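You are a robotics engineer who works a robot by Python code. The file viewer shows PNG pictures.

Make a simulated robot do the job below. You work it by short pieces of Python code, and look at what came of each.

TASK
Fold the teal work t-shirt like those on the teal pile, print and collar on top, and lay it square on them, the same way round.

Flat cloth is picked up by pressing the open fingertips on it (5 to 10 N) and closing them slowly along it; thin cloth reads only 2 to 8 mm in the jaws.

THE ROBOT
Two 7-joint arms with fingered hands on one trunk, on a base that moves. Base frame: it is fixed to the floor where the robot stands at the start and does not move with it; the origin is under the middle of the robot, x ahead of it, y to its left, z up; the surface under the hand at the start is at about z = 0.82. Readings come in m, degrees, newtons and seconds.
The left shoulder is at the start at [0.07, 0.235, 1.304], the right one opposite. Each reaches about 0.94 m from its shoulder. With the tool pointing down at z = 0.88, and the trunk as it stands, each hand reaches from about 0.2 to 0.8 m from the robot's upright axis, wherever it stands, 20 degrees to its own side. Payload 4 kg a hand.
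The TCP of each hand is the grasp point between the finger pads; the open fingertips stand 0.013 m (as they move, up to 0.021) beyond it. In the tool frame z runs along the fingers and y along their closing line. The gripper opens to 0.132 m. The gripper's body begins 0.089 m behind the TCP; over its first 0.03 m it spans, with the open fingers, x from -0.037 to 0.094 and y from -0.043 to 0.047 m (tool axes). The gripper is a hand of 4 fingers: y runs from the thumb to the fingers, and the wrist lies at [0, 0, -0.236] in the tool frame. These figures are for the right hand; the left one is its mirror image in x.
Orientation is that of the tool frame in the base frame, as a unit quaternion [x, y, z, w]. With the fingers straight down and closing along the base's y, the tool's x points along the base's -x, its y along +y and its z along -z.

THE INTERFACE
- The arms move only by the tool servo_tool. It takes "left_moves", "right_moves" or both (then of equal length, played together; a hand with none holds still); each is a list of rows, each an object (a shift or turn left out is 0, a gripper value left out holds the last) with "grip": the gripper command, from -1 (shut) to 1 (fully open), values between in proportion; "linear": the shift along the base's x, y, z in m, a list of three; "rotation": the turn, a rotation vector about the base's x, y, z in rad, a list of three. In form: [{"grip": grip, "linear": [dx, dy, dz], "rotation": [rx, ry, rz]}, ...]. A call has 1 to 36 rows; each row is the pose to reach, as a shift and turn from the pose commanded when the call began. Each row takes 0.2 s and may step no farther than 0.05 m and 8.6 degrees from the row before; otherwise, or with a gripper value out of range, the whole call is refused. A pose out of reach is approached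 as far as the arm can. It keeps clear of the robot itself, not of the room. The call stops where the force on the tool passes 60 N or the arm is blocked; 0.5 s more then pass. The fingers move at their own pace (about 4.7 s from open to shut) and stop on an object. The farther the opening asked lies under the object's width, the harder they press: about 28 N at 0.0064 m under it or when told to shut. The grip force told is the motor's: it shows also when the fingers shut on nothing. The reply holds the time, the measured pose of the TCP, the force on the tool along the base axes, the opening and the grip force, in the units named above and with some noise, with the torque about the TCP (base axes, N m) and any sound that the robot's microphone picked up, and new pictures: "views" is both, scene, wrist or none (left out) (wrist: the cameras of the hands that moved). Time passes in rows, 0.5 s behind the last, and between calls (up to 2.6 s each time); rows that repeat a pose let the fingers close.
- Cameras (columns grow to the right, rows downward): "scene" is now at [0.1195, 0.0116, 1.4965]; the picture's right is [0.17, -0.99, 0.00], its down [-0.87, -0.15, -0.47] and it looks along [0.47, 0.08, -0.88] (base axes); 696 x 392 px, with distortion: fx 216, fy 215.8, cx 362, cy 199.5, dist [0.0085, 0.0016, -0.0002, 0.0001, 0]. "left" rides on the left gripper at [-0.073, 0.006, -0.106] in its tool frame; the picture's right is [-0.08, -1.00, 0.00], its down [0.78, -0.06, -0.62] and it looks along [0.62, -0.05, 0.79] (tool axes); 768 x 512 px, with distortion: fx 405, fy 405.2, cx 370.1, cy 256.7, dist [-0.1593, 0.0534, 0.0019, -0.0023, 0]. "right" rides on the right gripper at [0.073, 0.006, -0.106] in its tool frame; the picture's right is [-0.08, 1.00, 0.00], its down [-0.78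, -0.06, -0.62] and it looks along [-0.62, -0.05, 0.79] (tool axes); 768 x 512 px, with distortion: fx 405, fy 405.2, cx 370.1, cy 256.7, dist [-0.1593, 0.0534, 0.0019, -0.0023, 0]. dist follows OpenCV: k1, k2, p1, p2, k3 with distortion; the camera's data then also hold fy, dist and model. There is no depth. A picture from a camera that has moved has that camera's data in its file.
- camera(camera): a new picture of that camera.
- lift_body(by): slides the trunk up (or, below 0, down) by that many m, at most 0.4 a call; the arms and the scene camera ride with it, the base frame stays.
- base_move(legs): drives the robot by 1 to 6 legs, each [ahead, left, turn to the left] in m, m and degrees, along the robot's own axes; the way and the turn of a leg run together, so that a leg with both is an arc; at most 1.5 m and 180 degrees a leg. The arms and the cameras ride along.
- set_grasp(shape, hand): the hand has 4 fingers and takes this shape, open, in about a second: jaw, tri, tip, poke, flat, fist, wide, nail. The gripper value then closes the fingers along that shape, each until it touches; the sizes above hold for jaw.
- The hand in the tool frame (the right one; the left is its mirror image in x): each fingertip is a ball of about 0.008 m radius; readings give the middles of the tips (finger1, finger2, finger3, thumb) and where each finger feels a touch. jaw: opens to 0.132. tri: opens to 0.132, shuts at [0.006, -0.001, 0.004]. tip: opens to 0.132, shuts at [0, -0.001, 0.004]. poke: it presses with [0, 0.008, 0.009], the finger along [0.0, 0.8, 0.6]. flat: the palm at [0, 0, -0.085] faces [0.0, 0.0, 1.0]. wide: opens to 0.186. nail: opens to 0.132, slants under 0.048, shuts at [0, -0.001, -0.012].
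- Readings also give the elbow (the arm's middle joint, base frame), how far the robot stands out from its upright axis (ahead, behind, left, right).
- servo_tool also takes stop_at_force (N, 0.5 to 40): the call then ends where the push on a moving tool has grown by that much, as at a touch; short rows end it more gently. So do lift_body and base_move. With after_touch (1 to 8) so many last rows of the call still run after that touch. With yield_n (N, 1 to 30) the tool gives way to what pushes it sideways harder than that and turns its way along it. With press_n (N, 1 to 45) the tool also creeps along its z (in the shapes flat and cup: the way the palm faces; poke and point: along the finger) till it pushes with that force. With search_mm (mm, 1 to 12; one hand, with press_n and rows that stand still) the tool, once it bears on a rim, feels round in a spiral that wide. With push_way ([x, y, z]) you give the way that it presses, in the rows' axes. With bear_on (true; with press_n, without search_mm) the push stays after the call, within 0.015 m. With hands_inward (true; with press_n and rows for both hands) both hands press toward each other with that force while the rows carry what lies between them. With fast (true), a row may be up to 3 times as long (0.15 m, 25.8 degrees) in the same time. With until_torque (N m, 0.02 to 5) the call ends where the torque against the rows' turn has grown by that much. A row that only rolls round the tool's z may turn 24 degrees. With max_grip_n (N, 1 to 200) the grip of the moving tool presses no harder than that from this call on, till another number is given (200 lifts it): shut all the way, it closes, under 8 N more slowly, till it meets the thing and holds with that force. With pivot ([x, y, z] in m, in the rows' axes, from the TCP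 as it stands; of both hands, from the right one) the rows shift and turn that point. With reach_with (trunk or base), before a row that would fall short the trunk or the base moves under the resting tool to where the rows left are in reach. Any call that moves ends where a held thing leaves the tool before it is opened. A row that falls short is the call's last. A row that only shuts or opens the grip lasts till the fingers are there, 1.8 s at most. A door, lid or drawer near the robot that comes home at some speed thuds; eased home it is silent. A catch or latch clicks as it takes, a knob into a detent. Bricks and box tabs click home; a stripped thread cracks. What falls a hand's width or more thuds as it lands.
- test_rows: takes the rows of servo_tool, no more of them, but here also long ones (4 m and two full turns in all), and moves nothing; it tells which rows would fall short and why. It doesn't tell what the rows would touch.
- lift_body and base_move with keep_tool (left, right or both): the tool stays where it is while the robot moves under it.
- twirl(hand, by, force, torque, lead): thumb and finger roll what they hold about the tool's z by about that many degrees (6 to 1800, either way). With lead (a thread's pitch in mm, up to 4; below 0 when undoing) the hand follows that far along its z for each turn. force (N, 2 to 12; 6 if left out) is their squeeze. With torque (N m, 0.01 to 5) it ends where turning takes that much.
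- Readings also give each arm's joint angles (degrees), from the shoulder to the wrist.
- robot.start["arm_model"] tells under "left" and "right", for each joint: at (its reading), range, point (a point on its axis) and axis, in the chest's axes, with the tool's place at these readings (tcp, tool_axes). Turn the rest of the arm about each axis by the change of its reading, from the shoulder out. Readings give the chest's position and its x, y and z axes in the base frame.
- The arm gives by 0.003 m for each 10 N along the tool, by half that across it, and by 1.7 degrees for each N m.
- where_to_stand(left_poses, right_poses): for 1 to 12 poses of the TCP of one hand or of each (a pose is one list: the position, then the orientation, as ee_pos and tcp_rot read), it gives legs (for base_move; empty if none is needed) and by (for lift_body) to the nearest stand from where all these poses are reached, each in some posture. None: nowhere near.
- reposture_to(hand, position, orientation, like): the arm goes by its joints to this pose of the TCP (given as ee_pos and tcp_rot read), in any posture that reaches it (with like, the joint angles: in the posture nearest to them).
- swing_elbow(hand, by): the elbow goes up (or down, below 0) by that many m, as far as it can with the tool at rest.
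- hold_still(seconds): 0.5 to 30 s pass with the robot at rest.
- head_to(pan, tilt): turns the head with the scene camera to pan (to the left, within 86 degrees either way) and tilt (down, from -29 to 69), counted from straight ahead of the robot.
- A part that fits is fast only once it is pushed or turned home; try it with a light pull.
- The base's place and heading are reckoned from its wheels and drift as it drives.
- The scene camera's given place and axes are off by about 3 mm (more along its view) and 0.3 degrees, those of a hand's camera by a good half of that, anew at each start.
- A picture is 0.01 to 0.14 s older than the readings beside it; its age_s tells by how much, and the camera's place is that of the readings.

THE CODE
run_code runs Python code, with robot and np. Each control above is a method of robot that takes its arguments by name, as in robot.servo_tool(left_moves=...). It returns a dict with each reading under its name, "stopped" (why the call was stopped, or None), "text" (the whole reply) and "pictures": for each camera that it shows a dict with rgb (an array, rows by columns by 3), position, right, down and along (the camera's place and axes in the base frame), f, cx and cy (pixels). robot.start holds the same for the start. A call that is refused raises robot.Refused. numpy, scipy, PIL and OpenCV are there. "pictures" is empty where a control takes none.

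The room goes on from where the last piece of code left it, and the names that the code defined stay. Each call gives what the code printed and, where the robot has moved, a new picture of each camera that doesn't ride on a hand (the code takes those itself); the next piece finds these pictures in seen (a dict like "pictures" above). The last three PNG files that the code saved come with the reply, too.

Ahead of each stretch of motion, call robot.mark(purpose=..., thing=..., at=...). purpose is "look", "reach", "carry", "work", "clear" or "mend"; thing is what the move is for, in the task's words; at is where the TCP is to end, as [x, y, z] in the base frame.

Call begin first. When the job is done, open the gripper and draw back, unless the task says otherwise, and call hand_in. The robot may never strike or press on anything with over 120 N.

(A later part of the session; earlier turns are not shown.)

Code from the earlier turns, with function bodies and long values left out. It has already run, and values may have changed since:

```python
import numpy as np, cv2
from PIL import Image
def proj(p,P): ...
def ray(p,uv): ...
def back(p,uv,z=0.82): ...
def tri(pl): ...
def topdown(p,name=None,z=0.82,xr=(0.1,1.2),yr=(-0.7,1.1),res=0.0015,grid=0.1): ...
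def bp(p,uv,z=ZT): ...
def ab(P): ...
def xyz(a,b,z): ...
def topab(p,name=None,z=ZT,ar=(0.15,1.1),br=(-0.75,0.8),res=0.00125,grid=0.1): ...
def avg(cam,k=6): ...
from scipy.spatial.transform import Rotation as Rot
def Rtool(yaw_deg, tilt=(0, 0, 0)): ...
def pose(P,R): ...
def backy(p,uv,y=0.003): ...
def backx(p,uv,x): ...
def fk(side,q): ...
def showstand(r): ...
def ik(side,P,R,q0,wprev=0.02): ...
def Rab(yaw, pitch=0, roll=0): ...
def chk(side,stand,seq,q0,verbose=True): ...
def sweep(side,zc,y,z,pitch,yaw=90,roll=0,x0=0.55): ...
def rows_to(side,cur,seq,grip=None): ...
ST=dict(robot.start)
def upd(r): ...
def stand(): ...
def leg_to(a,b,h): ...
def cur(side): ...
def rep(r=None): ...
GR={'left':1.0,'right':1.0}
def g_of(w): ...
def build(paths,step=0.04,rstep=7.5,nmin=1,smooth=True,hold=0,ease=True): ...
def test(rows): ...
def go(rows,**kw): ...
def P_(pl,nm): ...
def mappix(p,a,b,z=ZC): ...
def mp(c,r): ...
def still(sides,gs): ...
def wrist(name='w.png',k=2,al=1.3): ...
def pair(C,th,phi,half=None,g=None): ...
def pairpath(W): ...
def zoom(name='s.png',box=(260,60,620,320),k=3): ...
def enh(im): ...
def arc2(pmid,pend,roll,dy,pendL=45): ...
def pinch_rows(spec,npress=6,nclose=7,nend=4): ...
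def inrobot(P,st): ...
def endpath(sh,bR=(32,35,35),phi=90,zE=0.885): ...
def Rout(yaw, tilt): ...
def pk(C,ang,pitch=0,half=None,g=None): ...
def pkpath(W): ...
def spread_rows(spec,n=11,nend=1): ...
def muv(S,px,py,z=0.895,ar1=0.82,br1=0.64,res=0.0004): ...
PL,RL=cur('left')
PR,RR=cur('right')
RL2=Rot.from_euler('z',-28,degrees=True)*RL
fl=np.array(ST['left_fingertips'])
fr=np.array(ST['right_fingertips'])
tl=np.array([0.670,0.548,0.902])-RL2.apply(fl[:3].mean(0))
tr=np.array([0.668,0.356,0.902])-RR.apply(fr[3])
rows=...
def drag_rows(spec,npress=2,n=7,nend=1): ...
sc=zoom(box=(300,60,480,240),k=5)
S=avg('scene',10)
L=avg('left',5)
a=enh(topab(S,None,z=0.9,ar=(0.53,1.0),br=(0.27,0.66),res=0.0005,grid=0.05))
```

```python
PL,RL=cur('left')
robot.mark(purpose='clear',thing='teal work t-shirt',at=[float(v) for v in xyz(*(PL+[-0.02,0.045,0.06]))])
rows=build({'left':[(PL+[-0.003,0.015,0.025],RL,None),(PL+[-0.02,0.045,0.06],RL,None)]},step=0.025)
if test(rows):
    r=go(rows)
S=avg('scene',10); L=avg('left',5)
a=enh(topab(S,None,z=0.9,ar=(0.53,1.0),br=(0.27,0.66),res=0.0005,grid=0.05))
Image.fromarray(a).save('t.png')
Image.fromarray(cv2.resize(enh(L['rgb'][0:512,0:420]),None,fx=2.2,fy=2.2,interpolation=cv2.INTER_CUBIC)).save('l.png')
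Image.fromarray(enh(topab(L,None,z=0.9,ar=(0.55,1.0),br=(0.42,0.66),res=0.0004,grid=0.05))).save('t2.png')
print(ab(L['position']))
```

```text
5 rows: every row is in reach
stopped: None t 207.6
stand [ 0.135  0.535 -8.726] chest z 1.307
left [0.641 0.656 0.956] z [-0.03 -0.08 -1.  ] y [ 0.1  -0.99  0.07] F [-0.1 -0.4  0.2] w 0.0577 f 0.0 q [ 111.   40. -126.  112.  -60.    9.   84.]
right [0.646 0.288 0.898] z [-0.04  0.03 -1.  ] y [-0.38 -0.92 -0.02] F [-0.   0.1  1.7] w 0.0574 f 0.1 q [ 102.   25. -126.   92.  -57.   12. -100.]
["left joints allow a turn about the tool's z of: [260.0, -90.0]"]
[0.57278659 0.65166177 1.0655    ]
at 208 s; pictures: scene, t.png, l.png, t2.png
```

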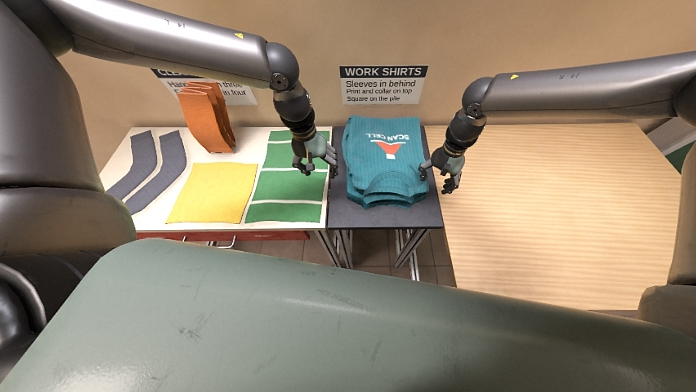

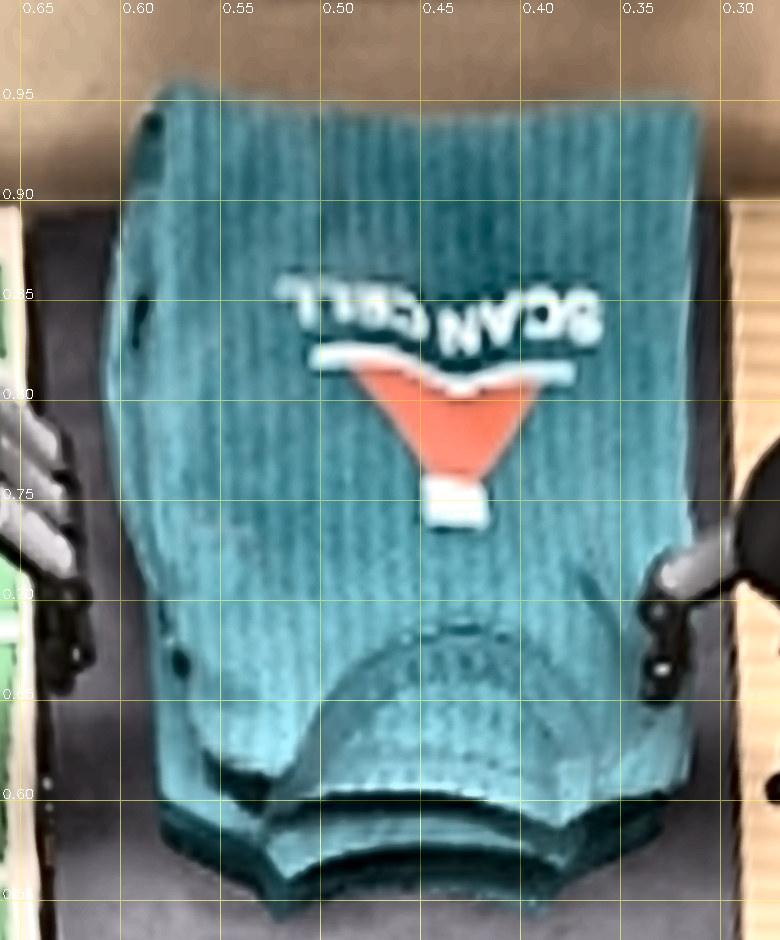

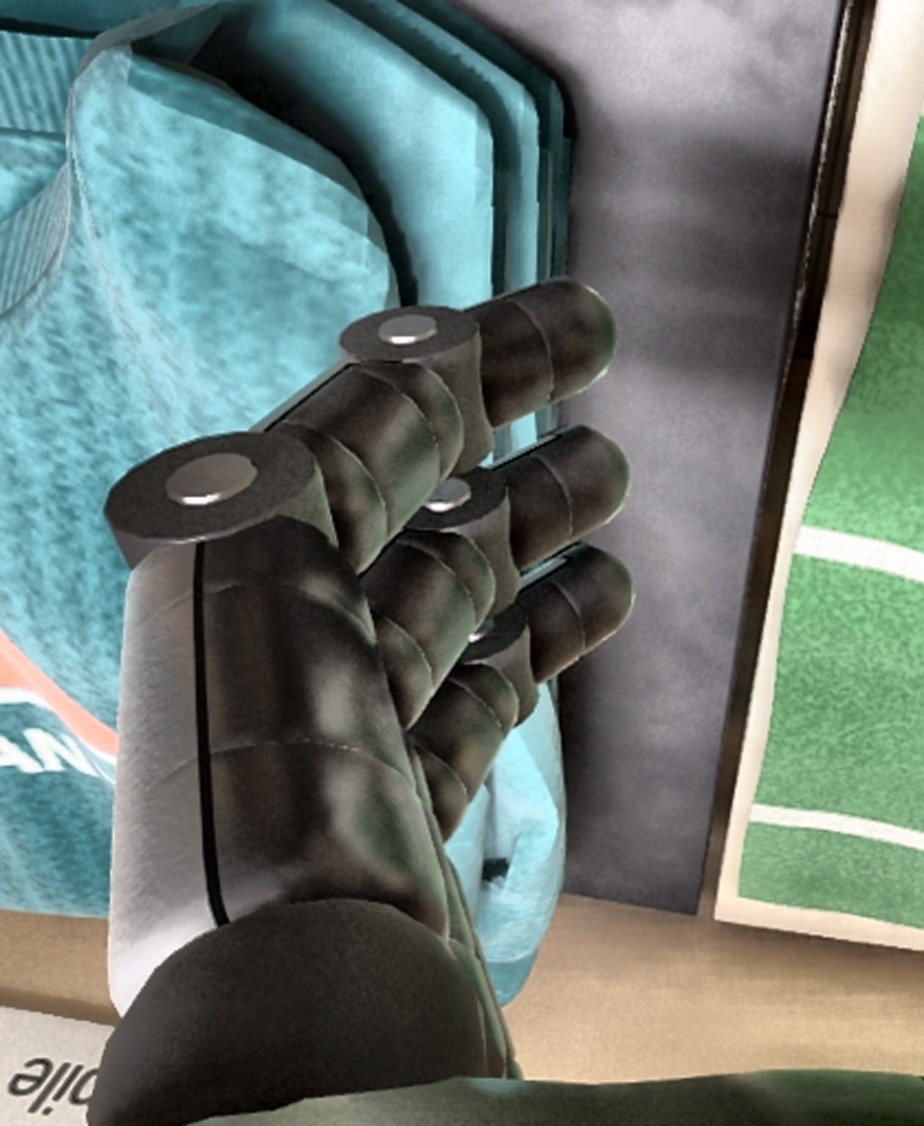

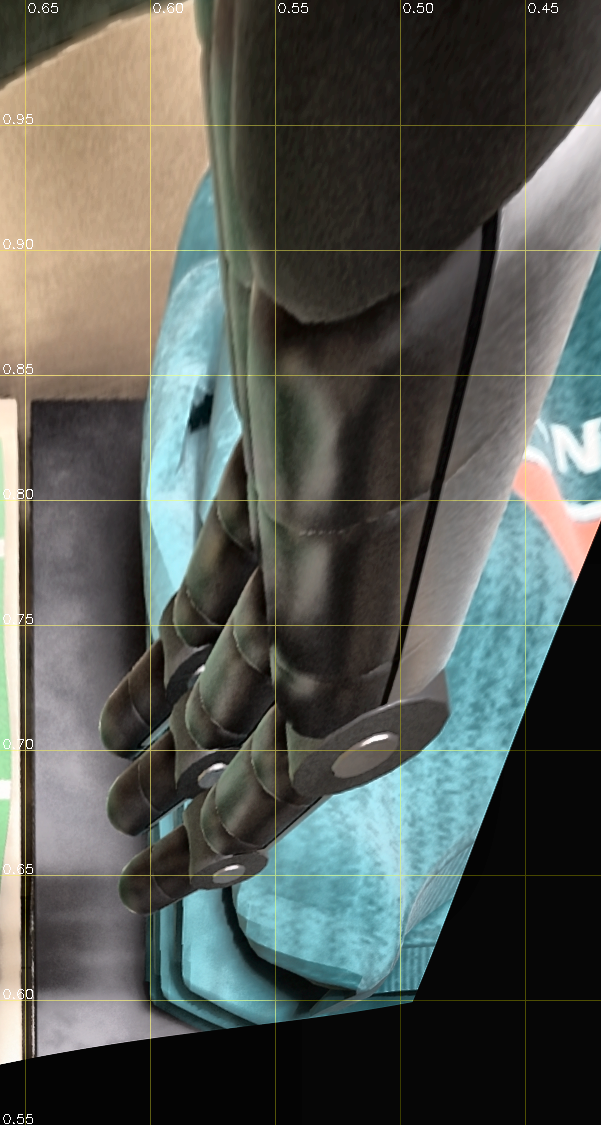

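```python
PL,RL=cur('left'); PR,RR=cur('right')
EL=np.array([0.55,0.74,1.04]); ER=np.array([0.55,0.16,1.04])
rows=build({'left':[(PL+[-0.015,0.015,0.02],RL,0.1),(EL,RL,1.0)],'right':[(PR+[-0.002,-0.006,0.04],RR,GR['right']),(ER,RR,1.0)]},step=0.025)
if test(rows):
    robot.mark(purpose='clear',thing='teal work t-shirt',at=[float(v) for v in xyz(*ER)])
    r=go(rows)
S=avg('scene',10)
sc=zoom(box=(300,60,480,240),k=5)
L,R=wrist('w.png',3,1.1)
a=topab(S,None,z=0.9,ar=(0.48,1.02),br=(0.24,0.68),res=0.0006,grid=0.05)
Image.fromarray(np.hstack([a,enh(a)])).save('t.png')
```

```text
11 rows: every row is in reach
stopped: None t 210.3
stand [ 0.135  0.535 -8.726] chest z 1.3061
left [0.549 0.74  1.039] z [-0.03 -0.07 -1.  ] y [ 0.1  -0.99  0.07] F [-0.2 -0.6  0. ] w 0.1002 f 0.1 q [ 128.   61. -126.  135.  -73.   14.   85.]
right [0.55 0.16 1.04] z [-0.04  0.04 -1.  ] y [-0.38 -0.93 -0.02] F [-0.4  0.2  0.4] w 0.098 f 0.0 q [ 126.   53. -129.  114.  -73.   18. -110.]
["left joints allow a turn about the tool's z of: [250.0, -80.0]", "right joints allow a turn about the tool's z of: [280.0, -60.0]"]
at 211 s; pictures: scene, s.png, w.png, t.png
```

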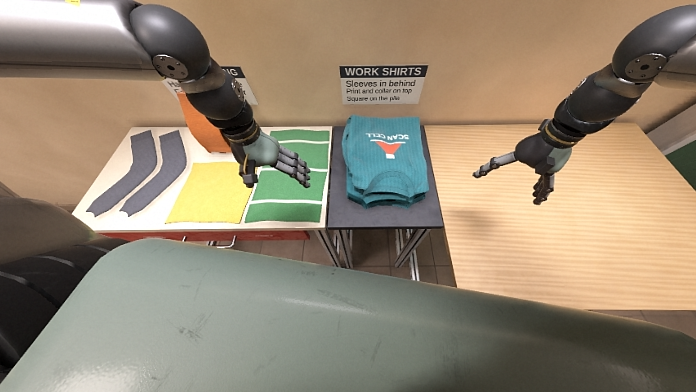

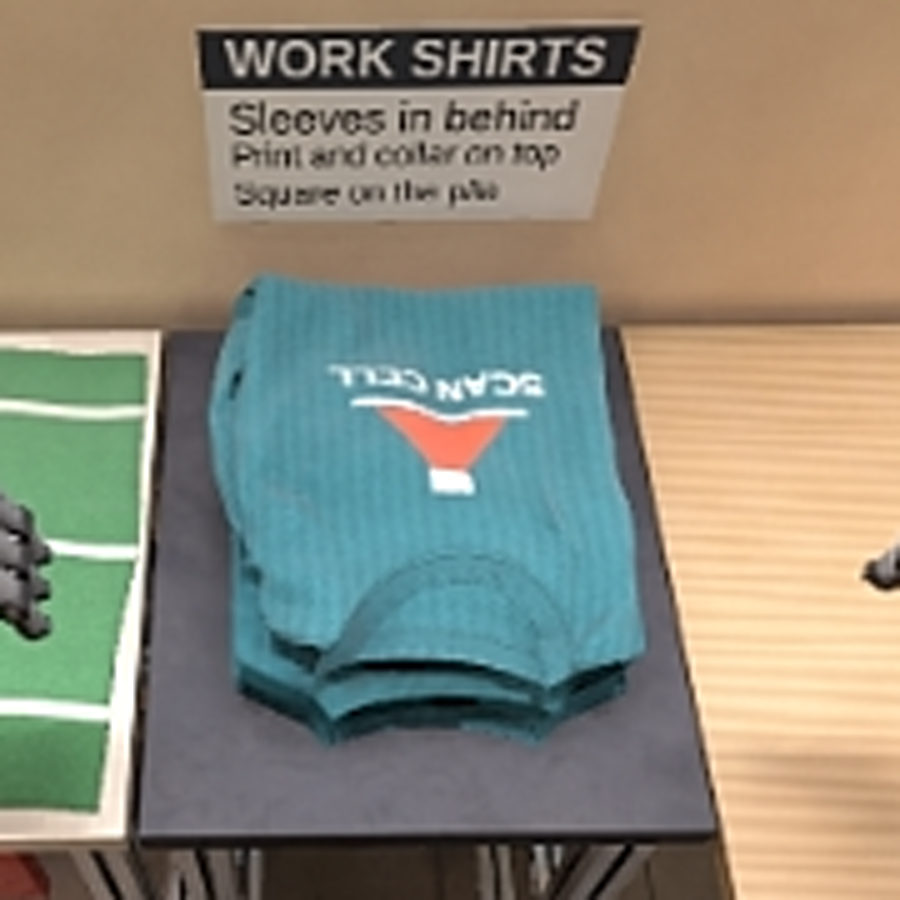

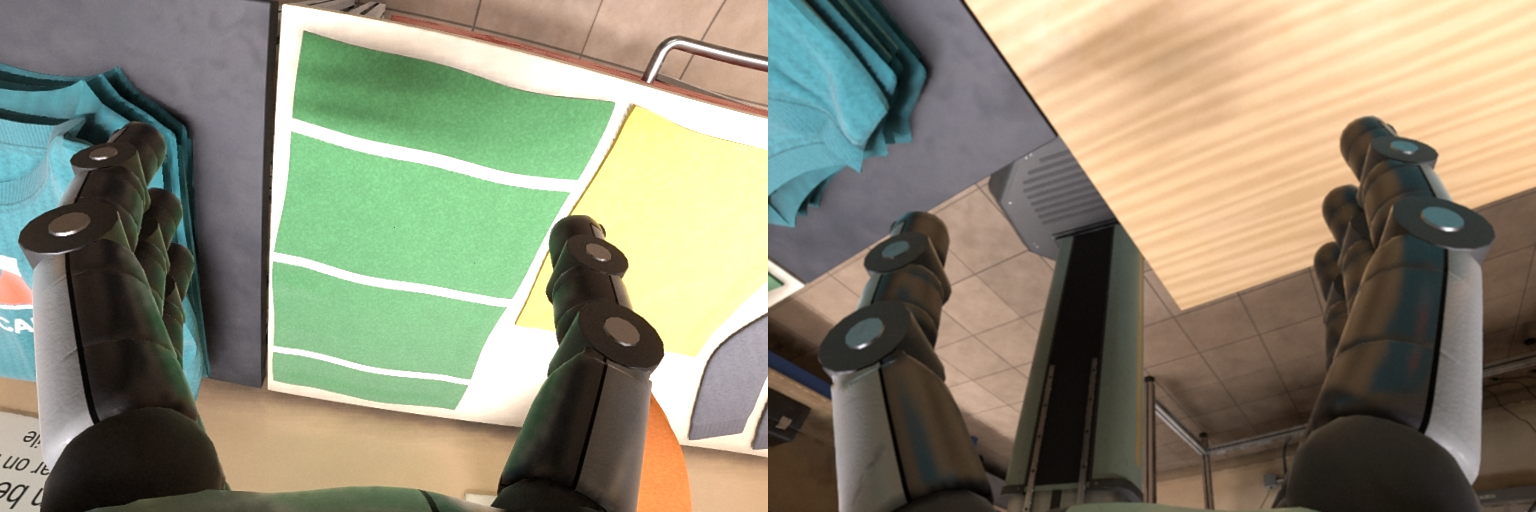

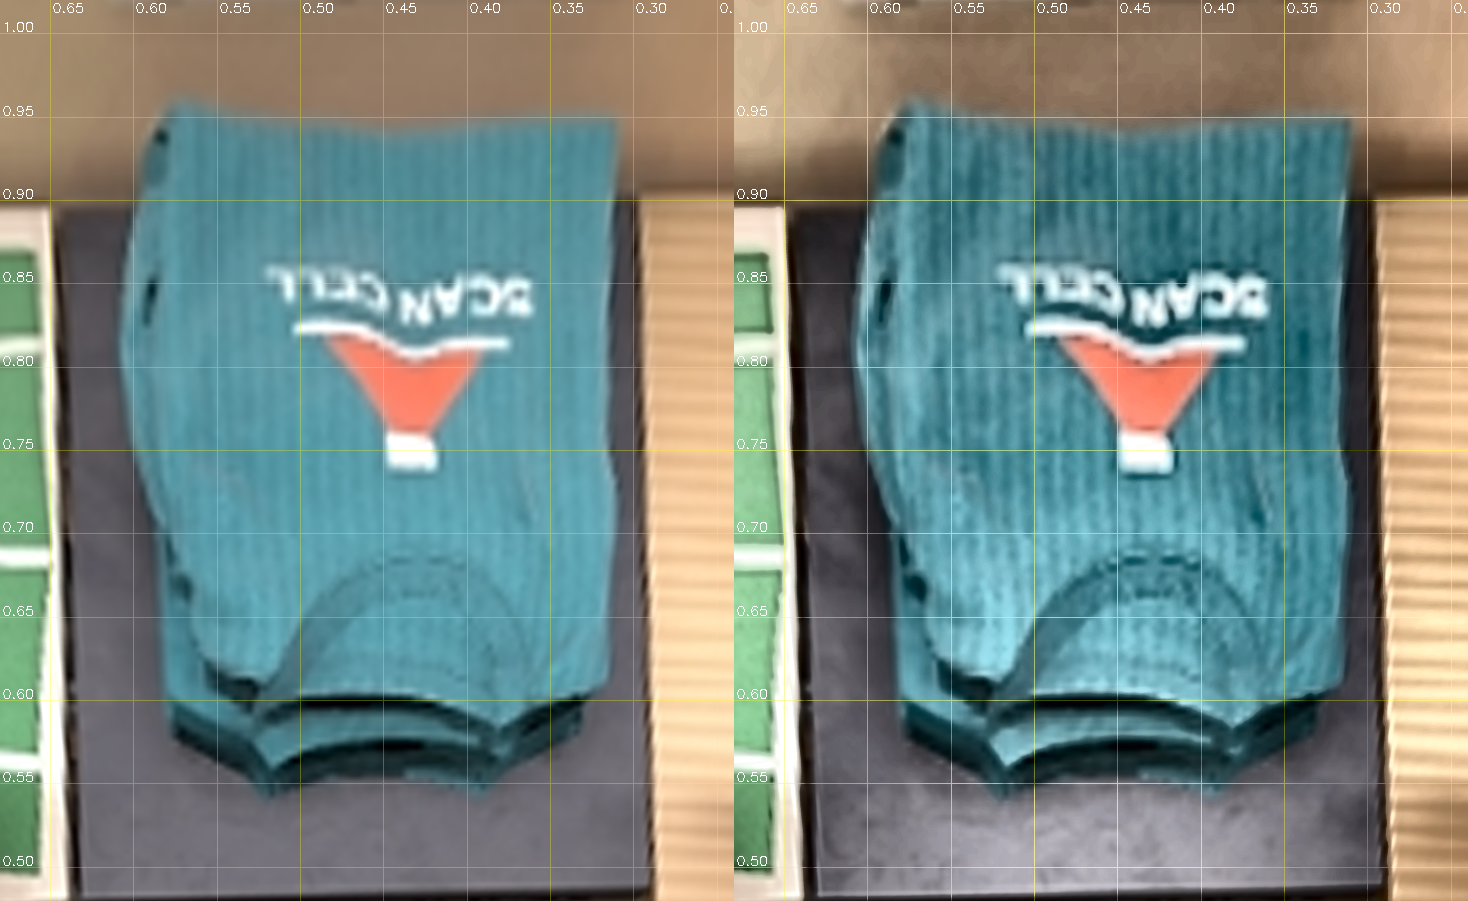

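```python
S0=robot.start['pictures']['scene']; S=avg('scene',6)
a=topab(S0,None,z=0.83,ar=(0.35,1.1),br=(0.1,1.5),res=0.0015); b=topab(S,None,z=0.83,ar=(0.35,1.1),br=(0.1,1.5),res=0.0015)
Image.fromarray(np.vstack([a,b])).save('t.png')
Image.fromarray(np.vstack([S0['rgb'],S['rgb']])).save('s.png')
```

```text
at 211 s; pictures: t.png, s.png
```

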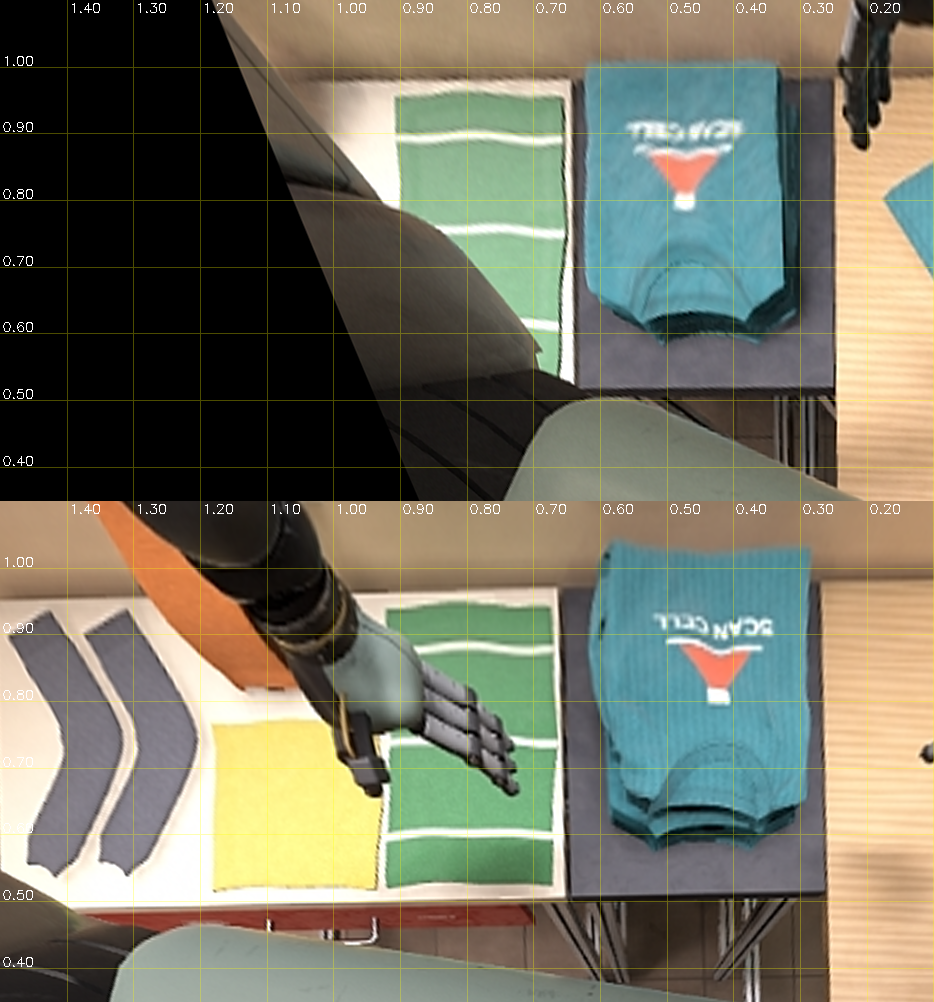

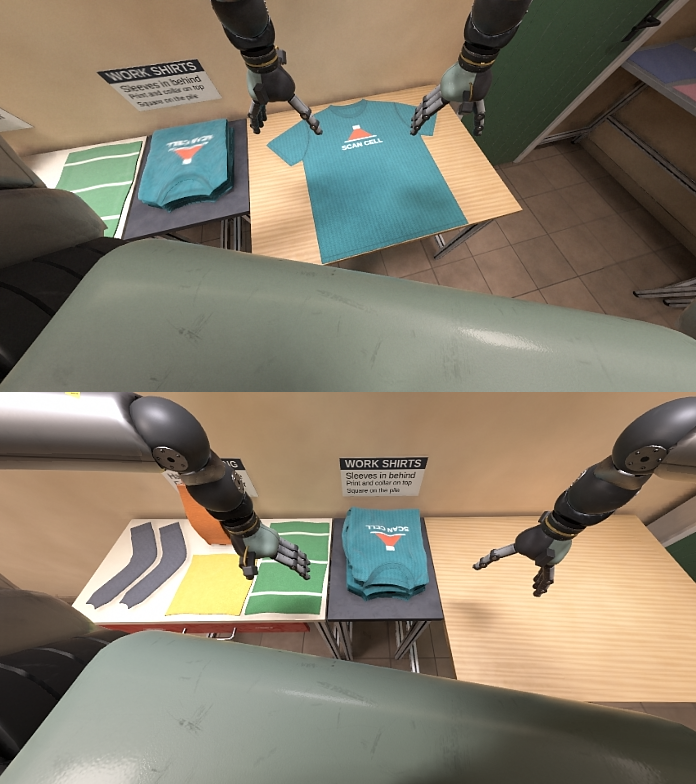

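Request:
hand_in()

```text
Handed in.
```

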